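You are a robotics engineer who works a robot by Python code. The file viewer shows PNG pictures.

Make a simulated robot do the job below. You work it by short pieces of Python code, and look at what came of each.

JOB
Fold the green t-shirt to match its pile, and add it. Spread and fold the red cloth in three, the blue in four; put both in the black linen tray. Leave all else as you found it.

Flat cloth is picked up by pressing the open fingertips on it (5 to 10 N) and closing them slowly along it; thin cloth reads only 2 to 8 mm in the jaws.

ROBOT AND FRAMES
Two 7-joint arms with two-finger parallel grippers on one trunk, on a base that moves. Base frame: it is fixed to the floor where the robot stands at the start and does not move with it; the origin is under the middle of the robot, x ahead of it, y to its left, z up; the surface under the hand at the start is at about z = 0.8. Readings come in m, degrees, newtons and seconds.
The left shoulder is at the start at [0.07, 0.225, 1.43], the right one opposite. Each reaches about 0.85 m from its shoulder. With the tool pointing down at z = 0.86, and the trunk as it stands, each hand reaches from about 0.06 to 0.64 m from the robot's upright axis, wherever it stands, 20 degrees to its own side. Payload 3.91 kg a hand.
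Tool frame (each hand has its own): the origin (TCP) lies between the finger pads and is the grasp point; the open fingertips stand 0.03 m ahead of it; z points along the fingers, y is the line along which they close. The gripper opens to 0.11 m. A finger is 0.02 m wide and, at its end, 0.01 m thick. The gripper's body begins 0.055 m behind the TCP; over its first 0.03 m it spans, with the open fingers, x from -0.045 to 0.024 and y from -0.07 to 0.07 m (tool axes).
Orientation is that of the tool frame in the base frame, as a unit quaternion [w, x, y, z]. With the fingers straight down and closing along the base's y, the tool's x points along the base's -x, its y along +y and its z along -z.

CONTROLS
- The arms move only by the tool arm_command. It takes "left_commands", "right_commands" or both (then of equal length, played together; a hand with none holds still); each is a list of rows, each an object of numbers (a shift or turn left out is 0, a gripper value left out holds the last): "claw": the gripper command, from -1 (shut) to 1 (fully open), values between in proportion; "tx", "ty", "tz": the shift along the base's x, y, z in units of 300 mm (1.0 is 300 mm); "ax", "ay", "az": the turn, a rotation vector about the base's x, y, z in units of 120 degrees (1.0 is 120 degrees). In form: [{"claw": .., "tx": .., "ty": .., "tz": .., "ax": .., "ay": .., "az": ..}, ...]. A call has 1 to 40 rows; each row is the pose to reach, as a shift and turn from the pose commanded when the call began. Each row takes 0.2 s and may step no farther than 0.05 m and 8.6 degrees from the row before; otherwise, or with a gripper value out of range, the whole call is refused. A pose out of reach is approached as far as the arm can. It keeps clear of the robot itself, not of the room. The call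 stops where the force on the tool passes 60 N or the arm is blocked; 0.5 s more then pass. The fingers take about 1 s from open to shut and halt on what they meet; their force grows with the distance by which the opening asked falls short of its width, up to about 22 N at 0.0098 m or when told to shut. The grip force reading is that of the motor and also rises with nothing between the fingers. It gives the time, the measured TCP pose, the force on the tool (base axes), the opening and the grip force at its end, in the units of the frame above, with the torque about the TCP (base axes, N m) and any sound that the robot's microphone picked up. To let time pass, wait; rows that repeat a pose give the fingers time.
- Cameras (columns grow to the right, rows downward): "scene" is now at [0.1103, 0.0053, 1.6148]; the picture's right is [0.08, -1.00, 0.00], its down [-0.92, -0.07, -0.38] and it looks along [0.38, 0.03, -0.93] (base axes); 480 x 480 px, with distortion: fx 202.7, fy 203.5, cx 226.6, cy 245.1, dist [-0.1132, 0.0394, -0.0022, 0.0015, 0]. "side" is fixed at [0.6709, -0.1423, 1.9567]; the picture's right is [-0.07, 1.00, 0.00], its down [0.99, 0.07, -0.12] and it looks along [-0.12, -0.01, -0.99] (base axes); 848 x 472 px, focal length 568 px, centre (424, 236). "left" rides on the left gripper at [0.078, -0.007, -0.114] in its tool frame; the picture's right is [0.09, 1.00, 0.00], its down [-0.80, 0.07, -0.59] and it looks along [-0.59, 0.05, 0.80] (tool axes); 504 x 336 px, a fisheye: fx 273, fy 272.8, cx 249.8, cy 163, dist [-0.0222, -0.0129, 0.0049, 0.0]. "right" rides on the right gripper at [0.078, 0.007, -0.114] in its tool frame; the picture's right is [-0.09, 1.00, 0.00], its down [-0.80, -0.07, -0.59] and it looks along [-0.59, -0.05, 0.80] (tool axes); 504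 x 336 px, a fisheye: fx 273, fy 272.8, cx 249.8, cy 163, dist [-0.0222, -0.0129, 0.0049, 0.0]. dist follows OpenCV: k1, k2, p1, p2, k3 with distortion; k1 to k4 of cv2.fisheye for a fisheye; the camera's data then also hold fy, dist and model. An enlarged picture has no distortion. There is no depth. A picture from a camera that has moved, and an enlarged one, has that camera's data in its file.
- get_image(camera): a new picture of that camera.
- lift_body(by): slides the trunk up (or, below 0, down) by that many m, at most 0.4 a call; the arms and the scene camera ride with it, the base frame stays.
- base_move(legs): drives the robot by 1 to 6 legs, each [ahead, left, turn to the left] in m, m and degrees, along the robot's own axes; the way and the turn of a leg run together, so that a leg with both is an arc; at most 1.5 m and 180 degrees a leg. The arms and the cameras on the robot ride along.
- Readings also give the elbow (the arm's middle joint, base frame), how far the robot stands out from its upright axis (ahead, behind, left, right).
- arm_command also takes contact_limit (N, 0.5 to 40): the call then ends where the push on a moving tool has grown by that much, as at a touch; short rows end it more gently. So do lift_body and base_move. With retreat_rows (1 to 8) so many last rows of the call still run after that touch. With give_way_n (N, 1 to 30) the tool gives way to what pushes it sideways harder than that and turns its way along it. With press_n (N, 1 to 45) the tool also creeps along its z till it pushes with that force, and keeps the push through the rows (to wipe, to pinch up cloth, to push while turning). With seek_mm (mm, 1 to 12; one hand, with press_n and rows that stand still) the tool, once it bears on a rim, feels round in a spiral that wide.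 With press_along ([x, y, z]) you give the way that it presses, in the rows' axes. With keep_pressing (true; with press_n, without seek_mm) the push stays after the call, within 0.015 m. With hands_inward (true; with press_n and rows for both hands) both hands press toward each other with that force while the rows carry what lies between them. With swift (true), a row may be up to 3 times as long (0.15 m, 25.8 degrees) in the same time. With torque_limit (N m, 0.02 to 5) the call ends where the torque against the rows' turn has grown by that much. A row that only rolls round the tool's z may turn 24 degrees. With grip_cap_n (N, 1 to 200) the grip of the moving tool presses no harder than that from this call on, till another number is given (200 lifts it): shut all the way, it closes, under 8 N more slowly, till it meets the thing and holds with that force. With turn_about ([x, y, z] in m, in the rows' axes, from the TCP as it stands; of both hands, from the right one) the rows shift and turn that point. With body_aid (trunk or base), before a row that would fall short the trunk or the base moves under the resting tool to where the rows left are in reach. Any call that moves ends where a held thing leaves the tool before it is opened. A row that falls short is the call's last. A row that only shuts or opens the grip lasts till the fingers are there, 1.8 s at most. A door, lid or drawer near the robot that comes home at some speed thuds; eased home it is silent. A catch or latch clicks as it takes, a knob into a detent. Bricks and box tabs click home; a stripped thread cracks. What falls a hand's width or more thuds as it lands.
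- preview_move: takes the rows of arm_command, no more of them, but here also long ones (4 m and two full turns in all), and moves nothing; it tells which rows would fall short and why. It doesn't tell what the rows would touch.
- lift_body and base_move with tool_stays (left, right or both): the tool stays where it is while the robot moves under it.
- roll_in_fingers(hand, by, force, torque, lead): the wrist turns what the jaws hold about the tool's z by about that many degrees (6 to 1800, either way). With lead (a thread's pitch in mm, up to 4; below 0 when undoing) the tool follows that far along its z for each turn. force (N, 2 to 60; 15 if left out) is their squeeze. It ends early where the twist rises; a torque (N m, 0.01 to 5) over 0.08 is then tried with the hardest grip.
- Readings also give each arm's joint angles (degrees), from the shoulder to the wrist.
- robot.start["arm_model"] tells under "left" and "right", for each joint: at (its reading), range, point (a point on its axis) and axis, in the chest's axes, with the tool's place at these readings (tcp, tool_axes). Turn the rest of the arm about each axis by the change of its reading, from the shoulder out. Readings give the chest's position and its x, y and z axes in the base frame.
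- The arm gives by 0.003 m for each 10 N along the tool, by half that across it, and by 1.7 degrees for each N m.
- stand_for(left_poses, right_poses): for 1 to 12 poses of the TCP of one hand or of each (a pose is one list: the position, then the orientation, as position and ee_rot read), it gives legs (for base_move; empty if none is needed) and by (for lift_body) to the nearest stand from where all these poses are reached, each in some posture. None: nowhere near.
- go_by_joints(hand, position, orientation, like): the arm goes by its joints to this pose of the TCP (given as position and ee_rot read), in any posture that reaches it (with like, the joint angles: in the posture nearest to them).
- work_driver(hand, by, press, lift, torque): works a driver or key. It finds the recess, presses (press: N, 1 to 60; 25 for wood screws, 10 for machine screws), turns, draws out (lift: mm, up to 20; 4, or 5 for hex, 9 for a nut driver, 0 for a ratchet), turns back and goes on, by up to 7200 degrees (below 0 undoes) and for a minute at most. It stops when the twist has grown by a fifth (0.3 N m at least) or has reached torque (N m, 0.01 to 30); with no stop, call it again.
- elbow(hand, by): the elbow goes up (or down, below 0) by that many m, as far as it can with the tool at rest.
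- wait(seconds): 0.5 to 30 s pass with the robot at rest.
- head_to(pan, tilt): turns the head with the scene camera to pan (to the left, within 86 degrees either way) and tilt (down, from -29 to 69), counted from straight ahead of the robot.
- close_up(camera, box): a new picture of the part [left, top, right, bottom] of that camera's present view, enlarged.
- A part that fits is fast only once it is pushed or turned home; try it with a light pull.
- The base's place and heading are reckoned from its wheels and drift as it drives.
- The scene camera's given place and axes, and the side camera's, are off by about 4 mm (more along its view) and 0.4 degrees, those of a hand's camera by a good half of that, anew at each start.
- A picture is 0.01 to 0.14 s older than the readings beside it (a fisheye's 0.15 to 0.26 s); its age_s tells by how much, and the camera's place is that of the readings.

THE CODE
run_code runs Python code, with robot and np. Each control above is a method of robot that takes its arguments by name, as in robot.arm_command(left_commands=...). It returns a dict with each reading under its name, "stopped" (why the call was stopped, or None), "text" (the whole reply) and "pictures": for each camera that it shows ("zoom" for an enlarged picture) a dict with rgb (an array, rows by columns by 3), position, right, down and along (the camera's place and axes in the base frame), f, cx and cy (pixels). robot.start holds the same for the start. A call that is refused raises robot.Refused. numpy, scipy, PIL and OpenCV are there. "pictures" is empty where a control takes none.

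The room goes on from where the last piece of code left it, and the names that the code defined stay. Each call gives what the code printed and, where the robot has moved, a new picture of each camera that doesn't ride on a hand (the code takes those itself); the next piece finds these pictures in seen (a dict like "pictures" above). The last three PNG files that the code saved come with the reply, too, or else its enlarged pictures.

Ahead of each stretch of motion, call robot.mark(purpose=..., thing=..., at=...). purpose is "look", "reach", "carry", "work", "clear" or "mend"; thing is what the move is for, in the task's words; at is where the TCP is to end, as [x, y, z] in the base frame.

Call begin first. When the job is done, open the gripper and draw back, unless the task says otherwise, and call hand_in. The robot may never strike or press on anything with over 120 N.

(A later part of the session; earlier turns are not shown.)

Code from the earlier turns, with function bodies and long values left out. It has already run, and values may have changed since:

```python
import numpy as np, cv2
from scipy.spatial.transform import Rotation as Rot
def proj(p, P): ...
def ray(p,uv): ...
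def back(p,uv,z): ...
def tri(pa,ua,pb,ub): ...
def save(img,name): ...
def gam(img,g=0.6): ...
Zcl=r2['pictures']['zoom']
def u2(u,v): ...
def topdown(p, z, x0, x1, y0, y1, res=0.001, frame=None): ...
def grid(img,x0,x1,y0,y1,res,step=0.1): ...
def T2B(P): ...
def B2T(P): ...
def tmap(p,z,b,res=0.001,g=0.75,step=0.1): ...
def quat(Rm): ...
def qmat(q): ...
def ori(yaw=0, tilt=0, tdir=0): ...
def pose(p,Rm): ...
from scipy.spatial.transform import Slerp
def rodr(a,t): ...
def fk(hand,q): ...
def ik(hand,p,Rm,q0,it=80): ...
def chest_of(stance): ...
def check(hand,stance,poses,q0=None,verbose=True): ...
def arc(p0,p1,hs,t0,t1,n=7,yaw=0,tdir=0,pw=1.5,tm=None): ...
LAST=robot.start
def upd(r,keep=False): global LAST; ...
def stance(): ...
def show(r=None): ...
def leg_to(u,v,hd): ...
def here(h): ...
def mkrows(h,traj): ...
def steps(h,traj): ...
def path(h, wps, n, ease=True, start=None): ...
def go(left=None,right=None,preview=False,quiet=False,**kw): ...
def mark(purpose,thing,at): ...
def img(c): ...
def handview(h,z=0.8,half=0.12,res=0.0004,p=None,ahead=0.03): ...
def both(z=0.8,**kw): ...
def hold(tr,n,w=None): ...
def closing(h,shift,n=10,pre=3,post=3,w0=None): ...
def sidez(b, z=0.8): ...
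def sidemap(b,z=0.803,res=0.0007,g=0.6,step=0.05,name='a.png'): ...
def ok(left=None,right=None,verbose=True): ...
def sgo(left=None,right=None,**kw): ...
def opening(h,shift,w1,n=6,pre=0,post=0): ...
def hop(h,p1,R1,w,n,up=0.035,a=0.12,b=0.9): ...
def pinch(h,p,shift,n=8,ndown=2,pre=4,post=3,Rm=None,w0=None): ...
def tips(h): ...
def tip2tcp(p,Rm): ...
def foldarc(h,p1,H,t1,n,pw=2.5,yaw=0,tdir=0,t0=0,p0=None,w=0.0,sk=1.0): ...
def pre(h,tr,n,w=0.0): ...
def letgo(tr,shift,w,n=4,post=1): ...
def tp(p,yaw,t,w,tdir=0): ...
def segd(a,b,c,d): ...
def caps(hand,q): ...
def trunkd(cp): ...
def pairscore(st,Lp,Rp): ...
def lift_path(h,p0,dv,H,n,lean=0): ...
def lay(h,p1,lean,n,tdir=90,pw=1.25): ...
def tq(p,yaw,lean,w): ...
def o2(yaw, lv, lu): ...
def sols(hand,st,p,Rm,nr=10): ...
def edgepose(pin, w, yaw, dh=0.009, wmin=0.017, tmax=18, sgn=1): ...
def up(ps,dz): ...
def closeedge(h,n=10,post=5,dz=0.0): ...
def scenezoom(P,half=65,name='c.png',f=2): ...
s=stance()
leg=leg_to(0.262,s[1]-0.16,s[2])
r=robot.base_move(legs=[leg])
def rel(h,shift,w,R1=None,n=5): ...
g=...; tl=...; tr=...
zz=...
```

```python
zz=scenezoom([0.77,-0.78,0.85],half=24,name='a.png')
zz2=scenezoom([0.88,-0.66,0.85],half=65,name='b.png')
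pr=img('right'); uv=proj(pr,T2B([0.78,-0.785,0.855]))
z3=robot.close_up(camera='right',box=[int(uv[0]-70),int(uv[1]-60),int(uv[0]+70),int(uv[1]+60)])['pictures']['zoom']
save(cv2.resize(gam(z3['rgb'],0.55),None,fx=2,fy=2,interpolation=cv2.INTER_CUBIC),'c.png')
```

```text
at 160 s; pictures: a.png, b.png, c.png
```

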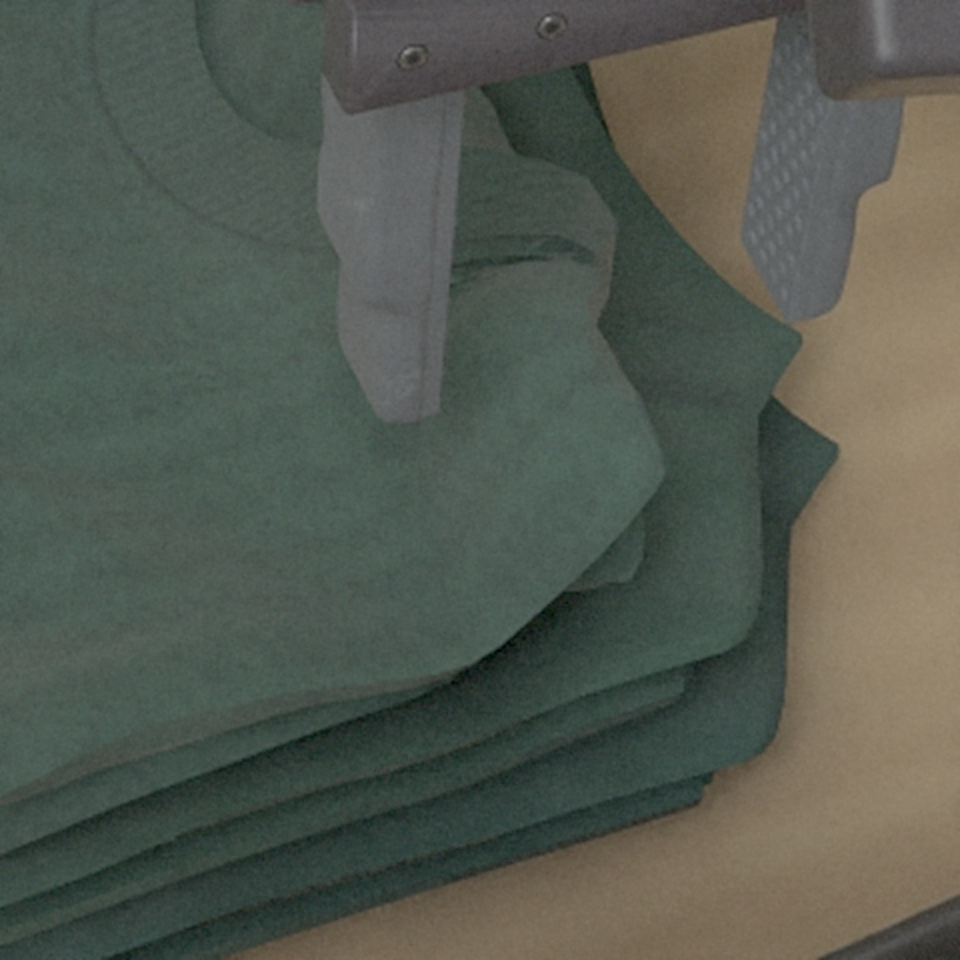

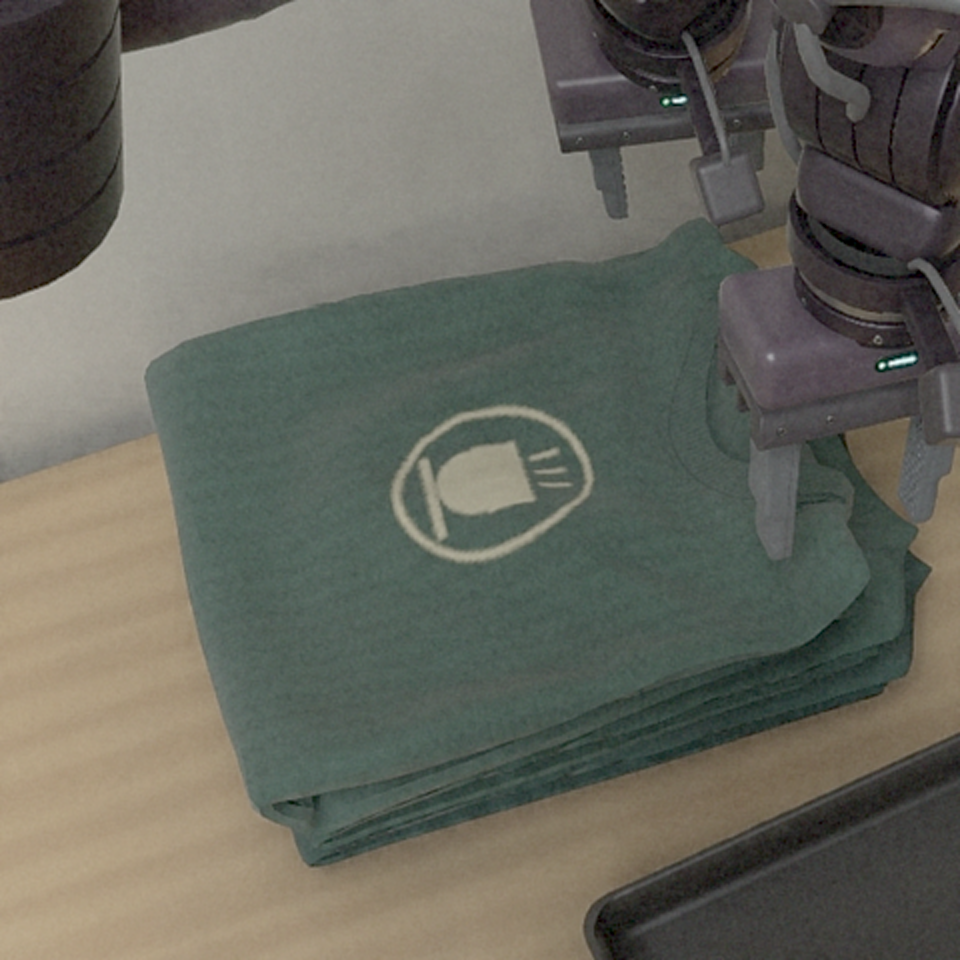

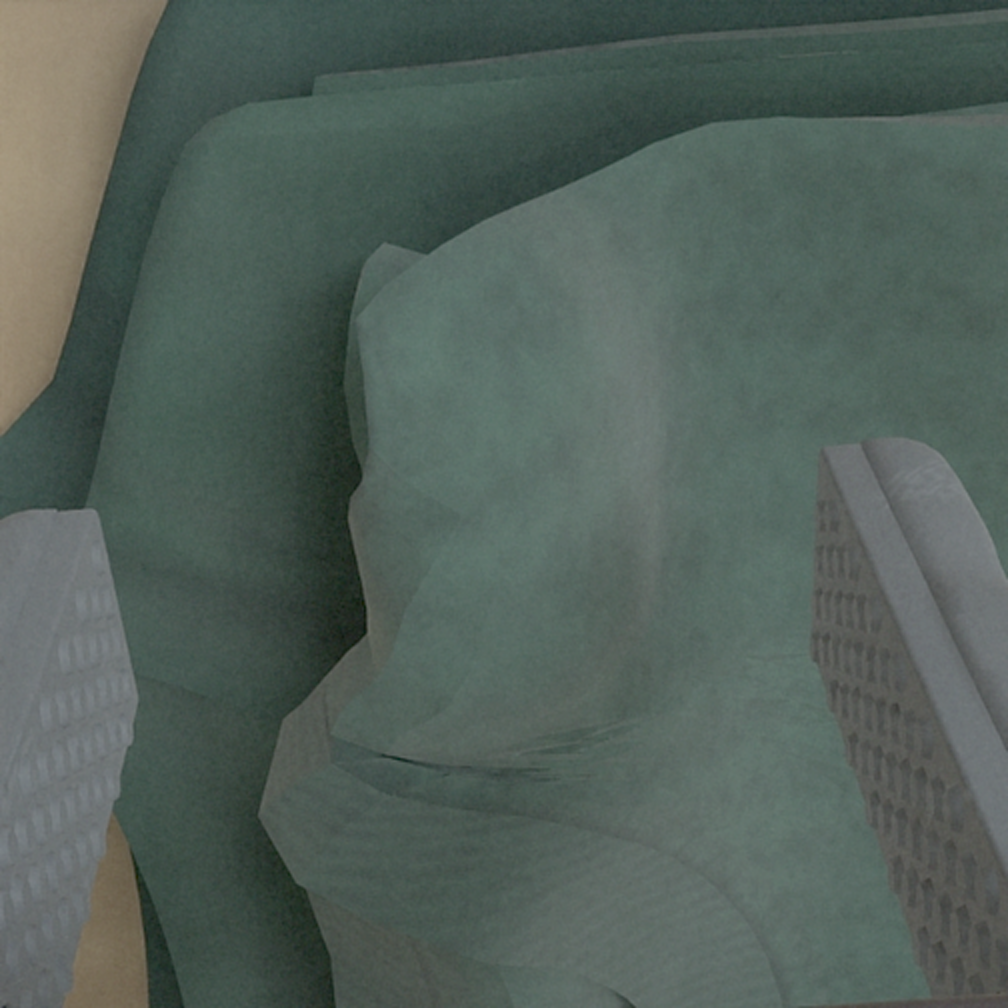

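```python
za=robot.close_up(camera='side', box=[758,122,848,192])['pictures']['zoom']
zb=robot.close_up(camera='side', box=[758,72,848,142])['pictures']['zoom']
zc_=robot.close_up(camera='side', box=[750,70,848,196])['pictures']['zoom']
save(cv2.resize(gam(za['rgb'],0.7),None,fx=1.7,fy=1.7,interpolation=cv2.INTER_CUBIC),'a.png')
save(tmap(zc_,0.81,(0.32,0.62,0.38,0.68),0.0003,0.7,0.02),'b.png')
save(tmap(Zcl,0.81,(0.32,0.62,0.38,0.68),0.0004,0.7,0.02),'c.png')
s=img('scene'); print(B2T(back(s,[(341,175),(410,270)],0.0)))
```

```text
[[ 1.0943 -2.1665  0.    ]
 [ 0.1165 -2.1196 -0.    ]]
at 160 s; pictures: a.png, b.png, c.png
```

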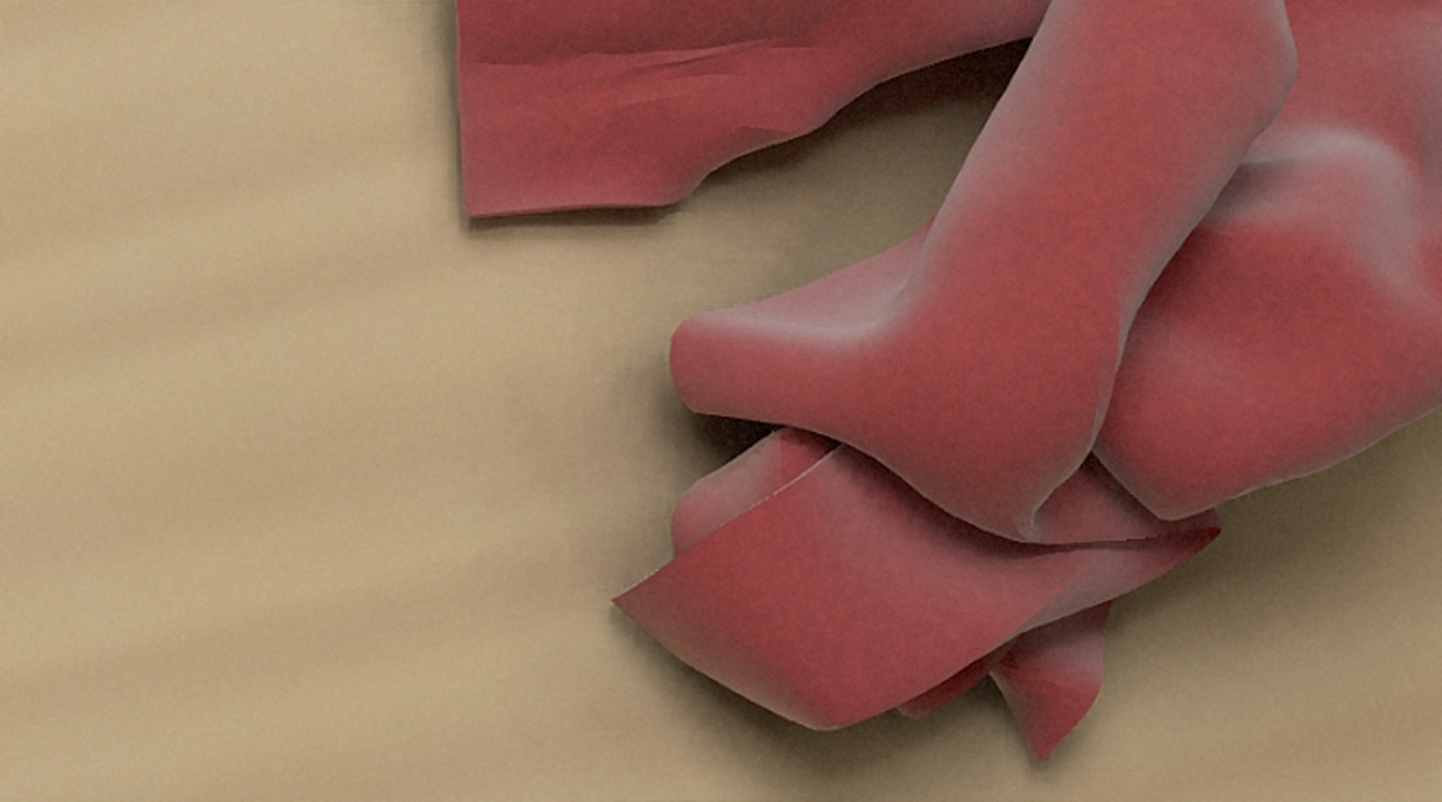

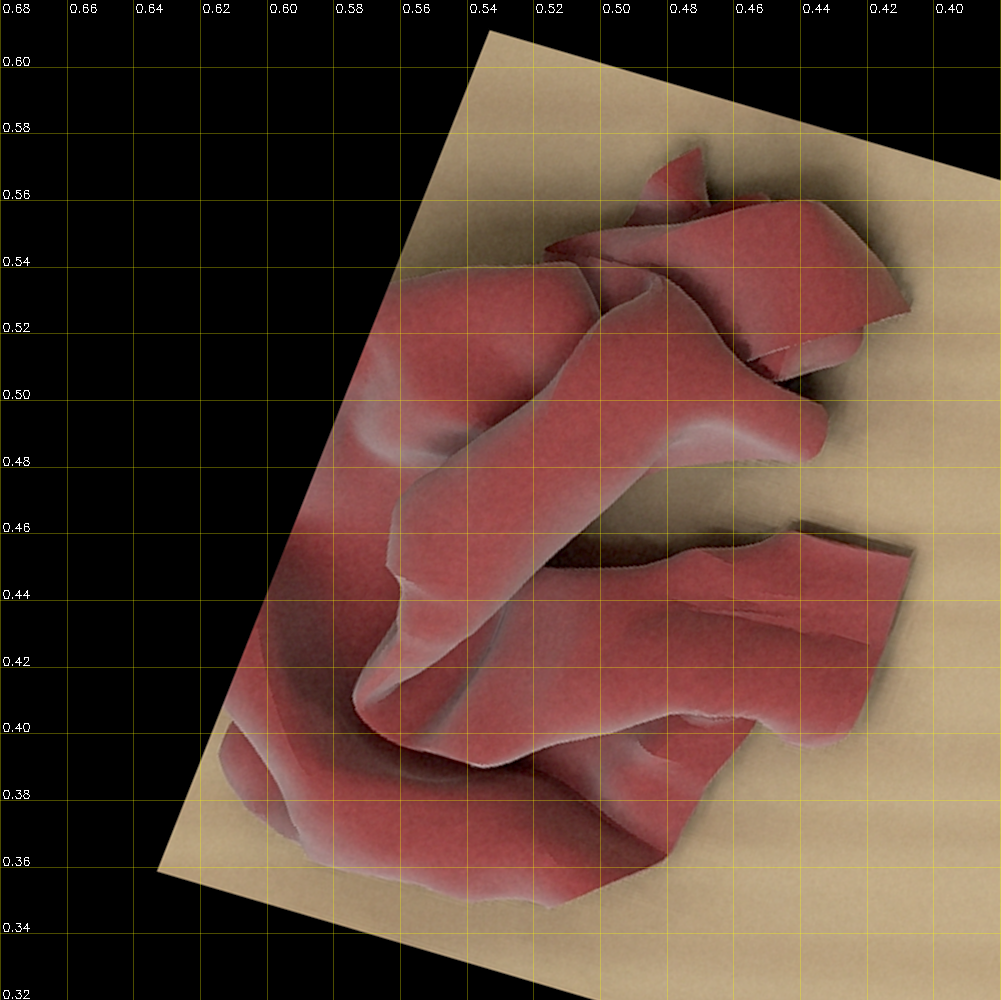

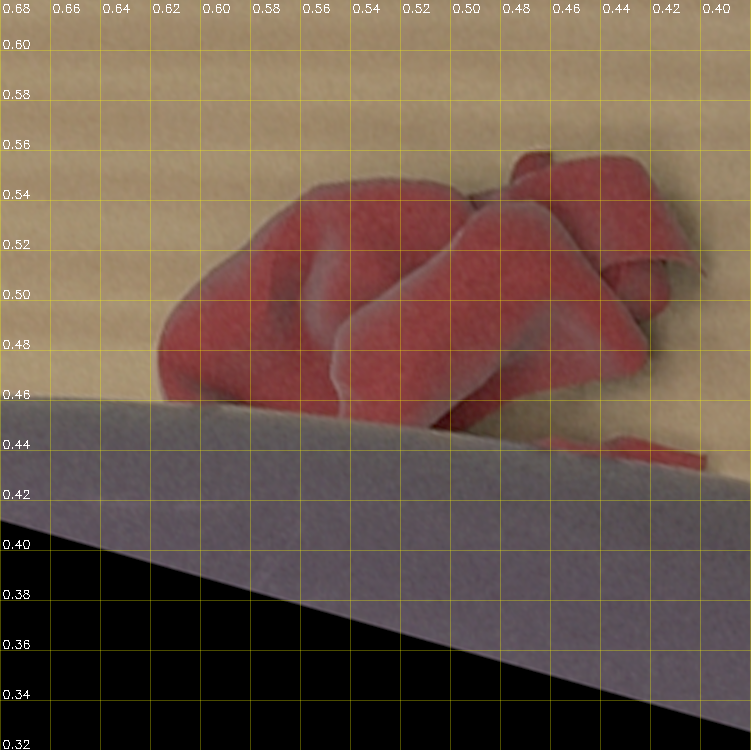

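```python
def rel2t(p):
    s=stance(); a=np.radians(s[2])
    return np.array([s[0]+p[0]*np.cos(a)-p[1]*np.sin(a),s[1]+p[0]*np.sin(a)+p[1]*np.cos(a),p[2]])
hd=stance()[2]
mark('clear','green t-shirt',rel2t([0.44,0.27,0.93]))
tl=path('left',[(rel2t([0.62,0.21,0.95]),None,None),(rel2t([0.44,0.27,0.93]),ori(hd-30),0.05)],10)
tr=path('right',[(rel2t([0.48,0.02,0.945]),None,None),(rel2t([0.38,-0.08,0.92]),ori(hd+20),0.045)],10)
sgo(tl,tr)
zz2=scenezoom([0.88,-0.66,0.85],half=65,name='b.png')
save(tmap(zz2,0.86,(0.65,1.1,-0.9,-0.42),0.0006,0.6,0.05),'a.png')
```

```text
left steps too big (np.float64(0.0383), np.float64(9.26))
Traceback (most recent call last):
  File "code64", line 9, in <module>
    sgo(tl,tr)
    ~~~^^^^^^^
  File "code21", line 17, in sgo
    if not ok(left,right): raise RuntimeError('preview not clean')
                           ^^^^^^^^^^^^^^^^^^^^^^^^^^^^^^^^^^^^^^^
RuntimeError: preview not clean
at 160 s; pictures: scene, side
```

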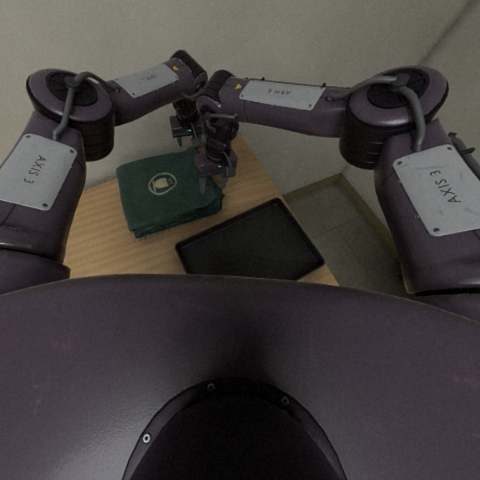

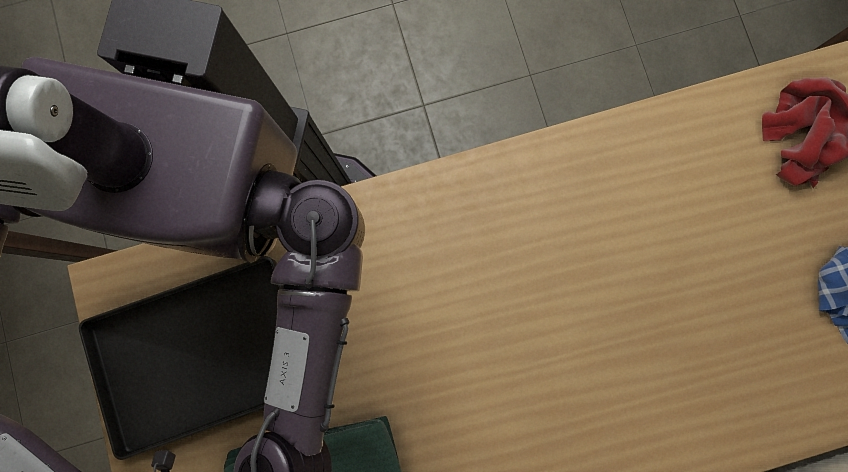

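```python
tl=path('left',[(rel2t([0.62,0.21,0.95]),o2(-25,0,14),None),(rel2t([0.44,0.27,0.93]),ori(hd-30),0.05)],11)
tr=path('right',[(rel2t([0.48,0.02,0.945]),None,None),(rel2t([0.38,-0.08,0.92]),ori(hd+20),0.045)],11)
sgo(tl,tr)
zz2=scenezoom([0.88,-0.66,0.85],half=65,name='b.png')
save(tmap(zz2,0.86,(0.65,1.1,-0.9,-0.42),0.0006,0.6,0.05),'a.png')
```

```text
t 163.0 stopped: None stance [  0.26   -0.622 -28.631   1.244]
  left [ 0.7751 -0.5952  0.931 ] z [-0. -0. -1.] y [ 0.86  0.52 -0.  ] open 0.0518 gf 0.0 F [ 1.3 -0.8  0. ] q [ 107   56 -121  111  -71    3  113] el [ 0.7  -0.33  1.29]
  right [ 0.5547 -0.8744  0.9205] z [-0.  0. -1.] y [0.15 0.99 0.  ] open 0.0465 gf 0.1 F [ 1.2  0.3 -0.1] q [  99   28 -112  117  -71   -1  157] el [ 0.39 -1.09  1.28]
left joints allow a turn about the tool's z of: [290.0, -60.0]
right joints allow a turn about the tool's z of: [20.0, -340.0]
at 163 s; pictures: scene, side, b.png, a.png
```

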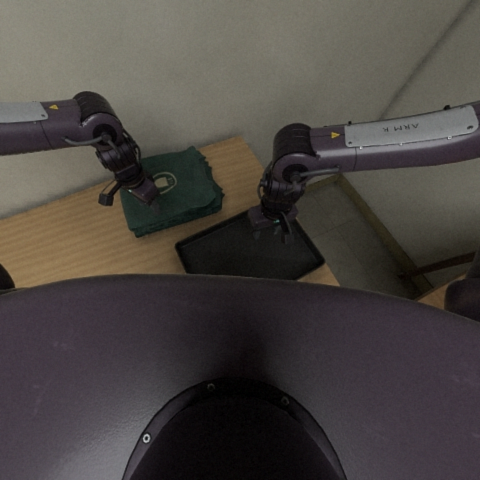

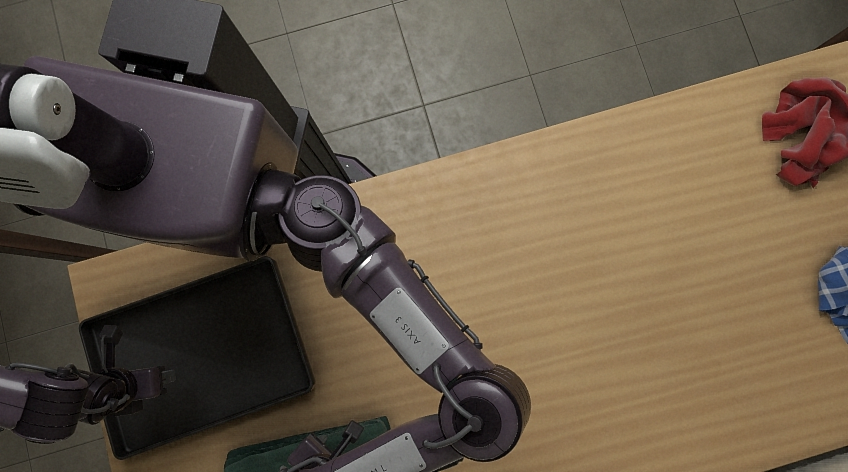

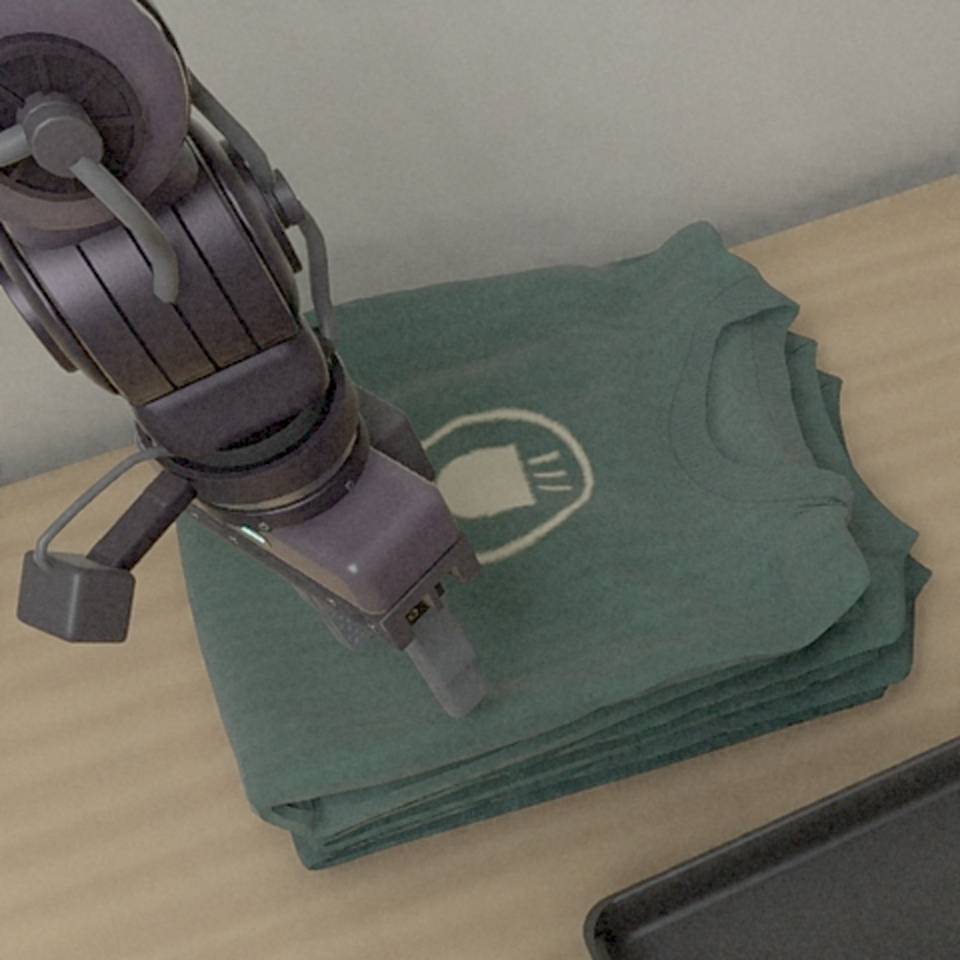

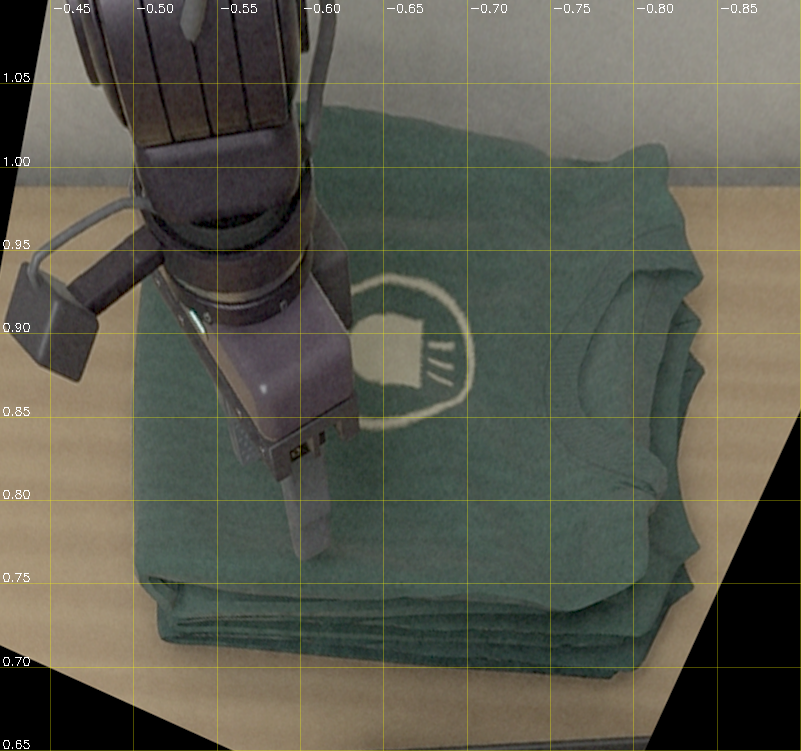

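```python
mark('reach','red cloth',[0.44,0.43,0.832])
r=robot.lift_body(by=0.17); upd(r)
leg=leg_to(0.09,0.33,0); print(leg)
r=robot.base_move(legs=[leg]); upd(r); show()
pl=img('left'); pr=img('right')
bb=(0.27,0.67,0.3,0.72)
save(np.hstack([tmap(p,0.803,bb,0.0006,0.7,0.05) for p in (pl,pr)]),'a.png')
zz=scenezoom([0.47,0.52,0.82],half=40,name='b.png')
save(cv2.resize(gam(np.hstack([pl['rgb'],pr['rgb']]),0.75),None,fx=1.6,fy=1.6,interpolation=cv2.INTER_CUBIC),'c.png')
```

```text
[-0.4042893981820247, 0.8899194517505301, 28.631440911241807]
t 171.2 stopped: None stance [0.093 0.323 0.769 1.415]
  left [0.5271 0.5961 1.1007] z [-0. -0. -1.] y [ 0.49  0.87 -0.  ] open 0.0518 gf 0.2 F [ 1.2 -0.2  0.3] q [ 106   56 -120  111  -71    3  113] el [0.33 0.79 1.46]
  right [0.4713 0.2456 1.0904] z [-0.  0. -1.] y [-0.35  0.94  0.  ] open 0.0465 gf 0.1 F [ 0.4 -2.1  0.2] q [  99   28 -112  117  -71   -1  157] el [ 0.44 -0.02  1.45]
at 171 s; pictures: scene, side, a.png, b.png, c.png
```

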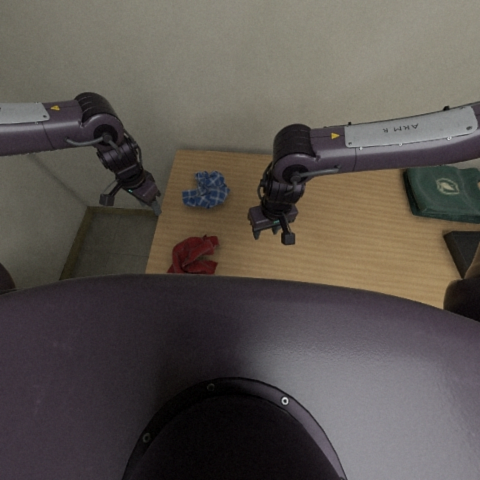

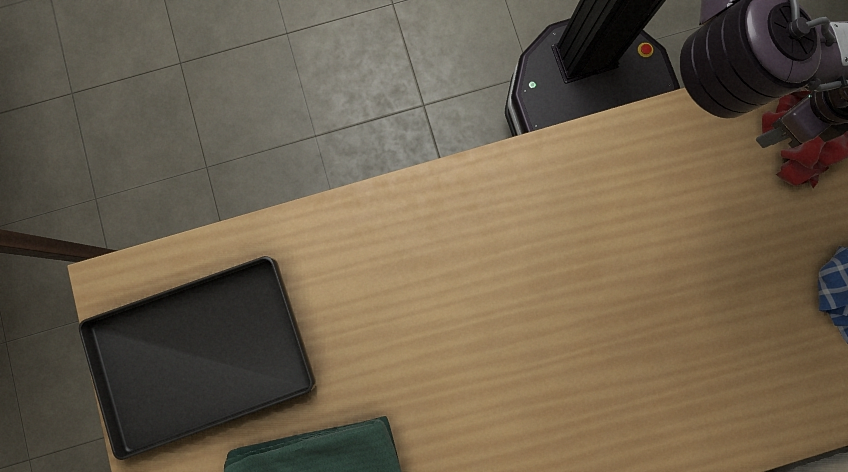

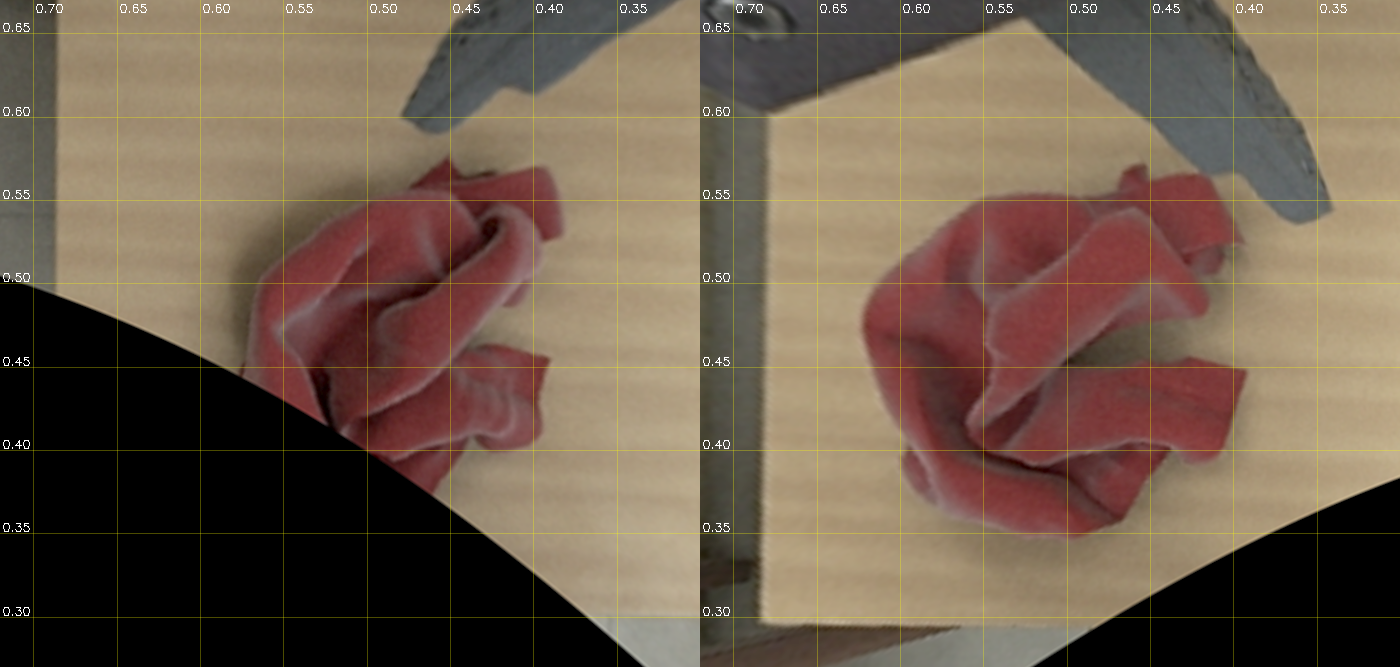

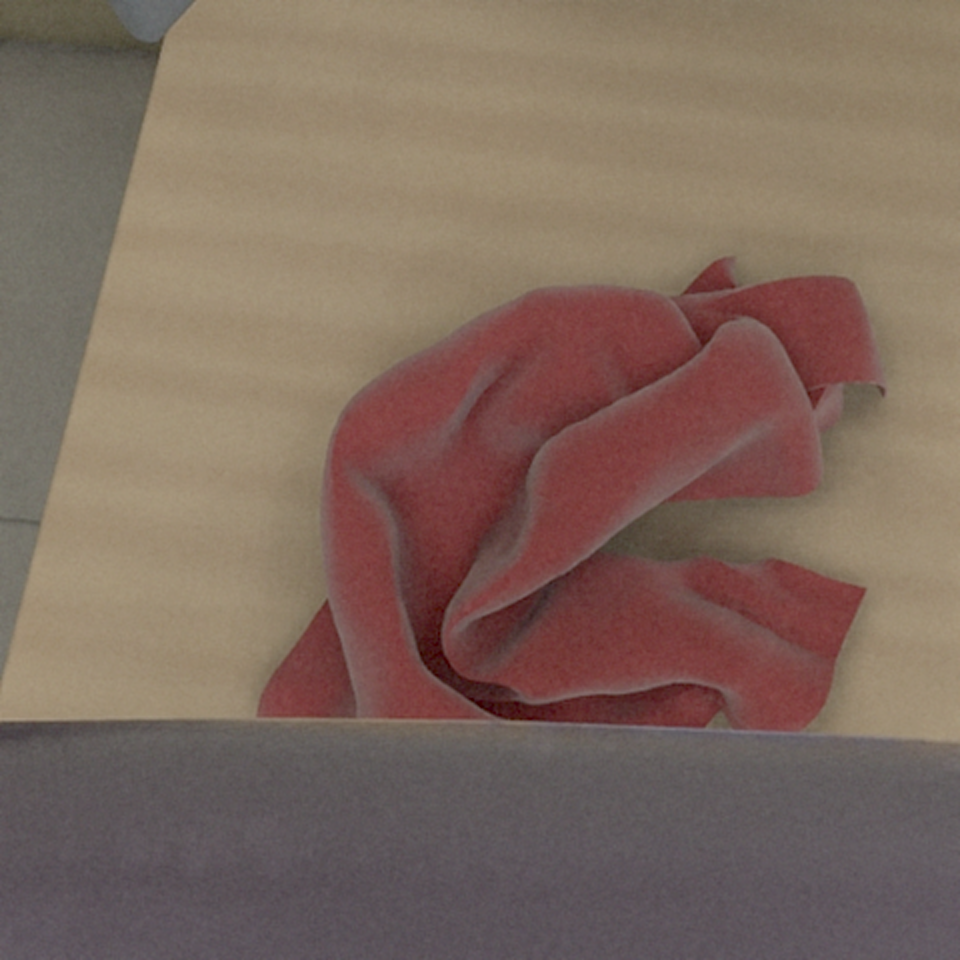

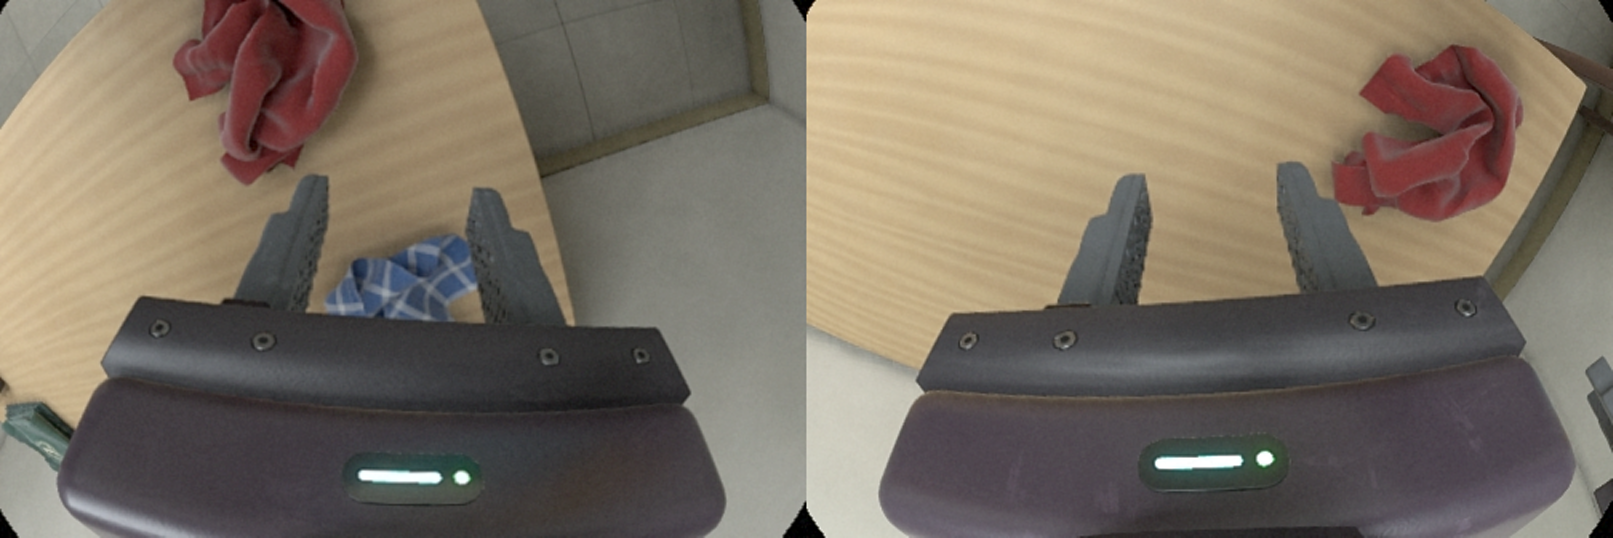

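```python
def cornerpose(c,ang,w,inset=0.012,z=0.838,flip=False):
    # c: corner tip (u,v); ang: azimuth of the inward diagonal; returns TCP, orientation and the closing shift
    d=np.array([np.cos(np.radians(ang)),np.sin(np.radians(ang)),0])
    p=np.array([c[0],c[1],z])+d*(inset+w/2)
    return p,ori(ang-90+(180 if flip else 0)),d*(w/2-0.003)
p,Rm,sh=cornerpose((0.452,0.392),121,0.038)
mark('reach','red cloth',p)
tr=path('right',[(p+[0.005,-0.04,0.11],ori(28),0.04),(p+[0,0,0.028],Rm,0.038)],10)
sgo(right=tr)
im,pr=handview('right',0.805,half=0.09,res=0.0003,ahead=0); save(im,'a.png')
save(cv2.resize(gam(pr['rgb'],0.75),None,fx=2,fy=2,interpolation=cv2.INTER_CUBIC),'b.png')
```

```text
t 173.8 stopped: None stance [0.093 0.323 0.769 1.415]
  left [0.5262 0.598  1.1007] z [-0. -0. -1.] y [ 0.49  0.87 -0.  ] open 0.0518 gf 0.0 F [ 1.9 -0.4  1.2] q [ 106   56 -120  111  -71    3  113] el [0.33 0.79 1.46]
  right [0.435  0.4203 0.8663] z [-0.   -0.01 -1.  ] y [-0.51  0.86 -0.  ] open 0.0374 gf 0.0 F [-0.1  0.4  0.6] q [  64  -10 -119   67  -59  -14  139] el [0.42 0.17 1.28]
right joints allow a turn about the tool's z of: [160.0, -80.0]
at 174 s; pictures: scene, side, a.png, b.png
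```

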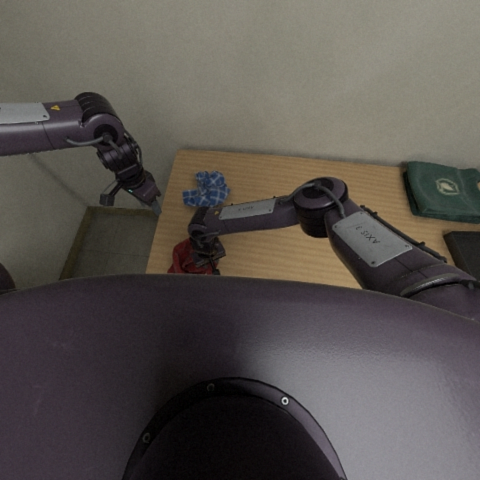

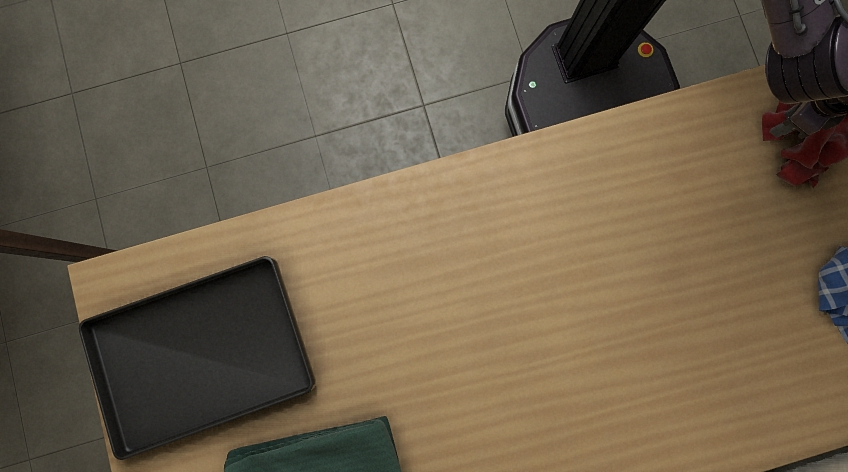

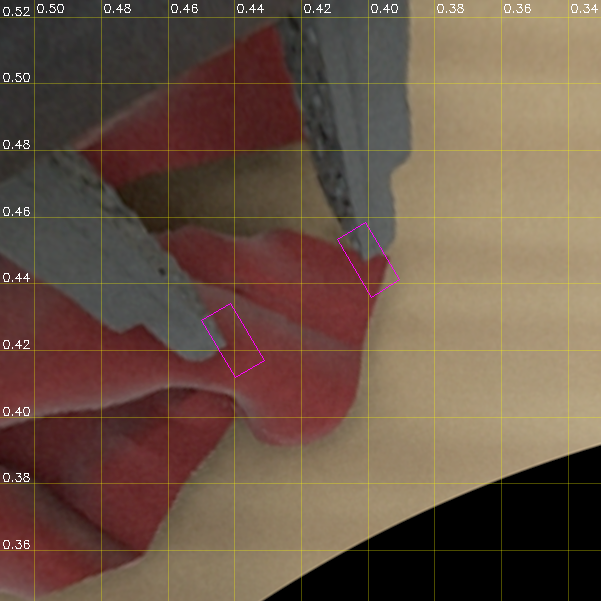

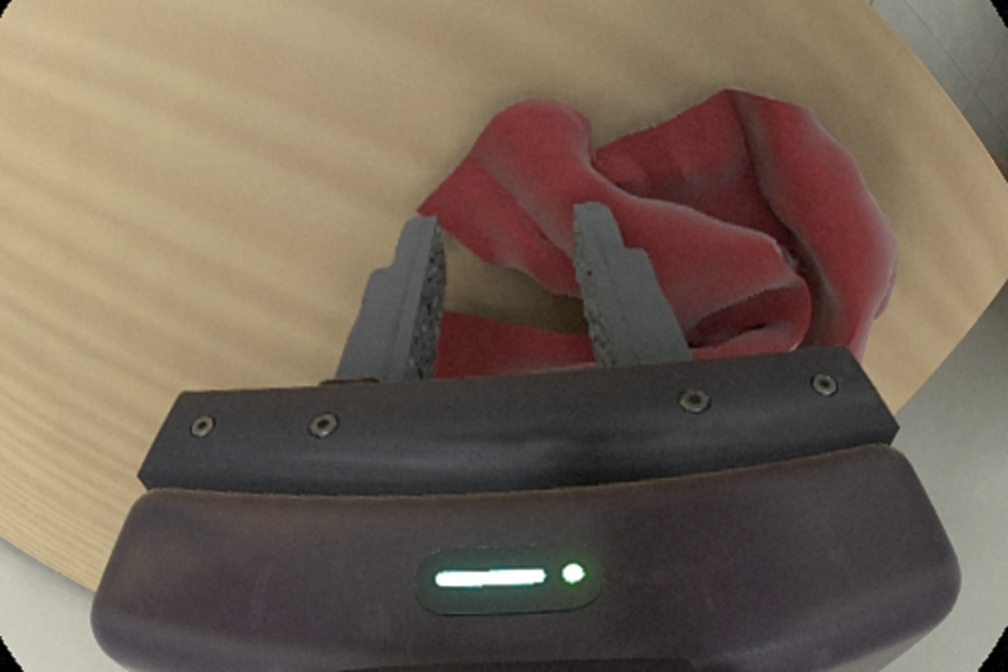

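```python
print(p, sh, here('right')[0], here('left')[0], stance())
```

```text
[0.436  0.4186 0.838 ] [-0.0082  0.0137  0.    ] [0.436  0.4186 0.866 ] [0.5262 0.598  1.1007] (np.float64(0.0927398261634658), np.float64(0.3230157498376358), np.float64(0.7685590887581917), 1.4153)
at 174 s; pictures: none, as the robot has not moved
```

```python
p_=sidemap((0.28,1.0,0.2,0.7),z=0.81,res=0.0007,name='a.png')
im,pp=handview('right',0.803,0.14,0.0004)
save(im,'b.png')
save(gam(img('left')['rgb'],0.7),'c.png')
```

```text
at 174 s; pictures: a.png, b.png, c.png
```

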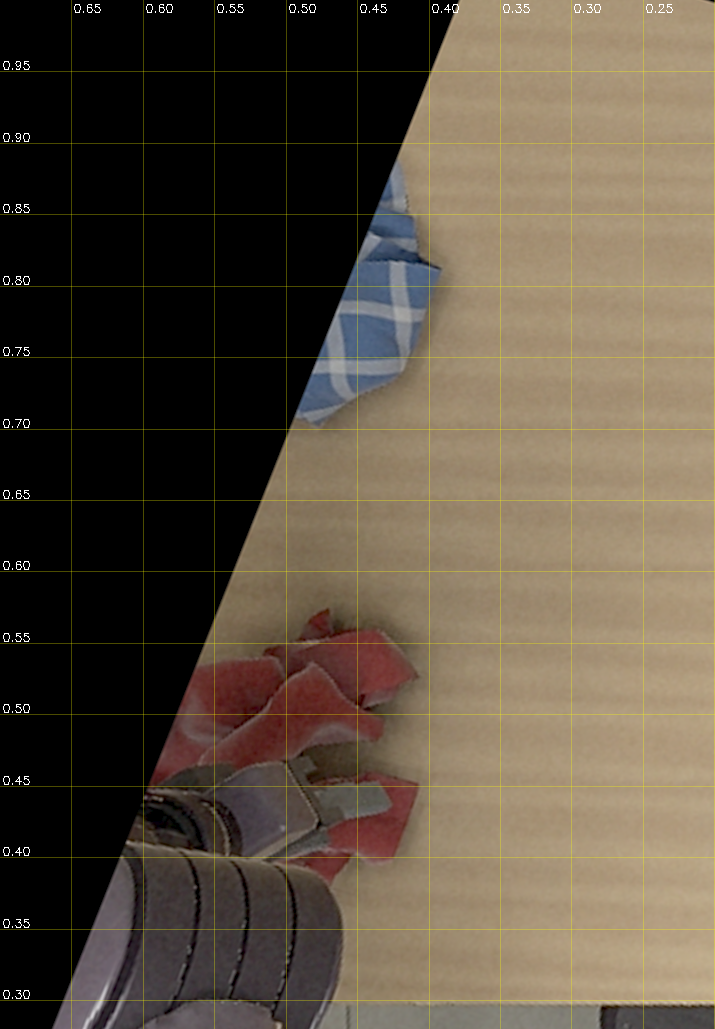

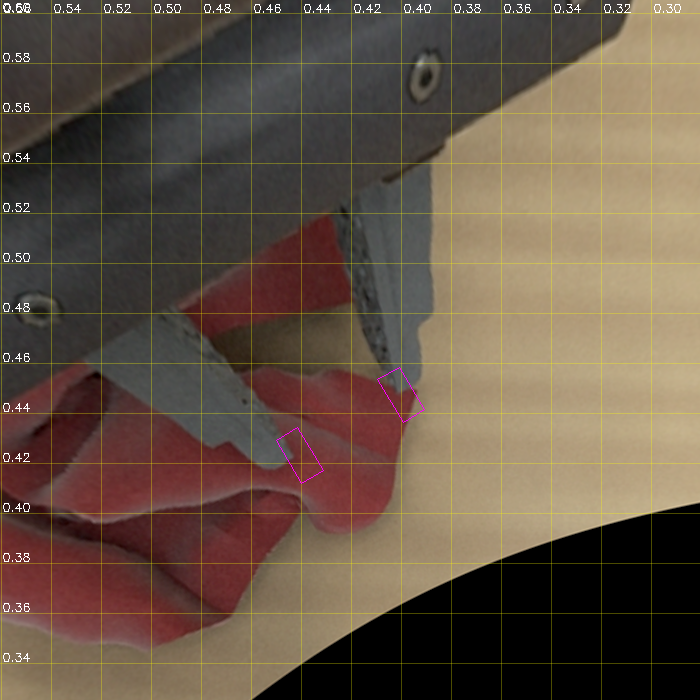

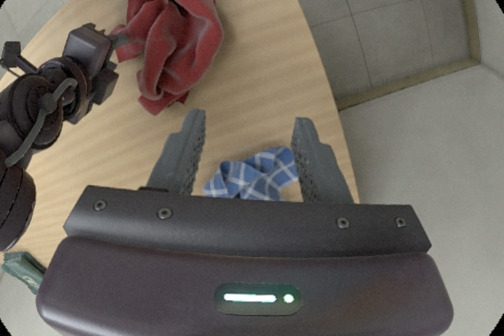

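```python
mark('reach','red cloth corner',(0.434,0.4186,0.832))
p=np.array([0.4355,0.418,0.838])
r=sgo(right=pinch('right',p,sh,ndown=3),press_n=7)
im,pp=handview('right',0.803,0.14,0.0004)
save(gam(pp['rgb'],0.7),'b.png')
```

```text
right off the last row by 0.006
t 177.5 stopped: None stance [0.093 0.323 0.769 1.415]
  left [0.5261 0.5981 1.1006] z [-0. -0. -1.] y [ 0.49  0.87 -0.  ] open 0.0518 gf 0.1 F [ 1.9 -0.6  0. ] q [ 106   56 -120  111  -71    3  113] el [0.33 0.79 1.46]
  right [0.4269 0.433  0.8322] z [-0. -0. -1.] y [-0.52  0.86 -0.  ] open 0.0 gf 17.7 F [ 1.  -2.7  5.6] q [  59  -14 -121   57  -56  -14  135] el [0.4  0.2  1.26]
right joints allow a turn about the tool's z of: [140.0, -30.0]
at 178 s; pictures: scene, side, b.png
```

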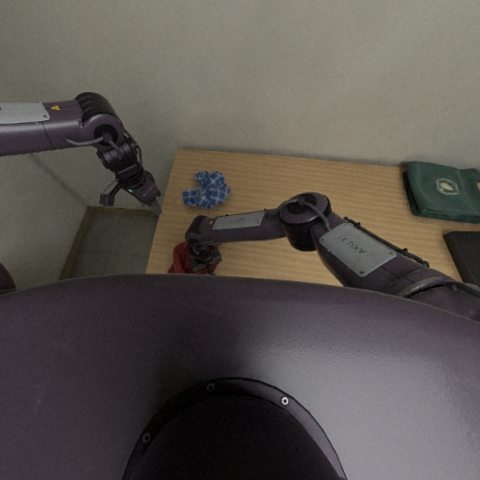

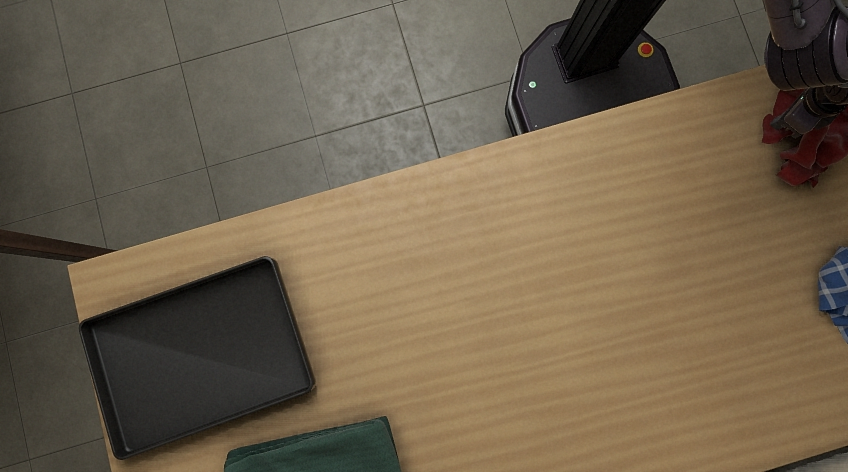

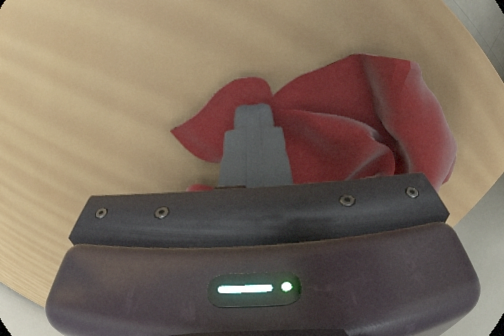

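```python
im,pp=handview('right',0.803,0.12,0.0003)
save(im,'a.png')
r=robot.close_up(camera='right',box=[150,30,400,200]); save(gam(r['pictures']['zoom']['rgb'],0.7),'b.png')
sidemap((0.33,0.6,0.33,0.6),z=0.805,res=0.0004,step=0.02,name='c.png')
print(LAST['right_opening'])
```

```text
0.0
at 178 s; pictures: a.png, b.png, c.png
```

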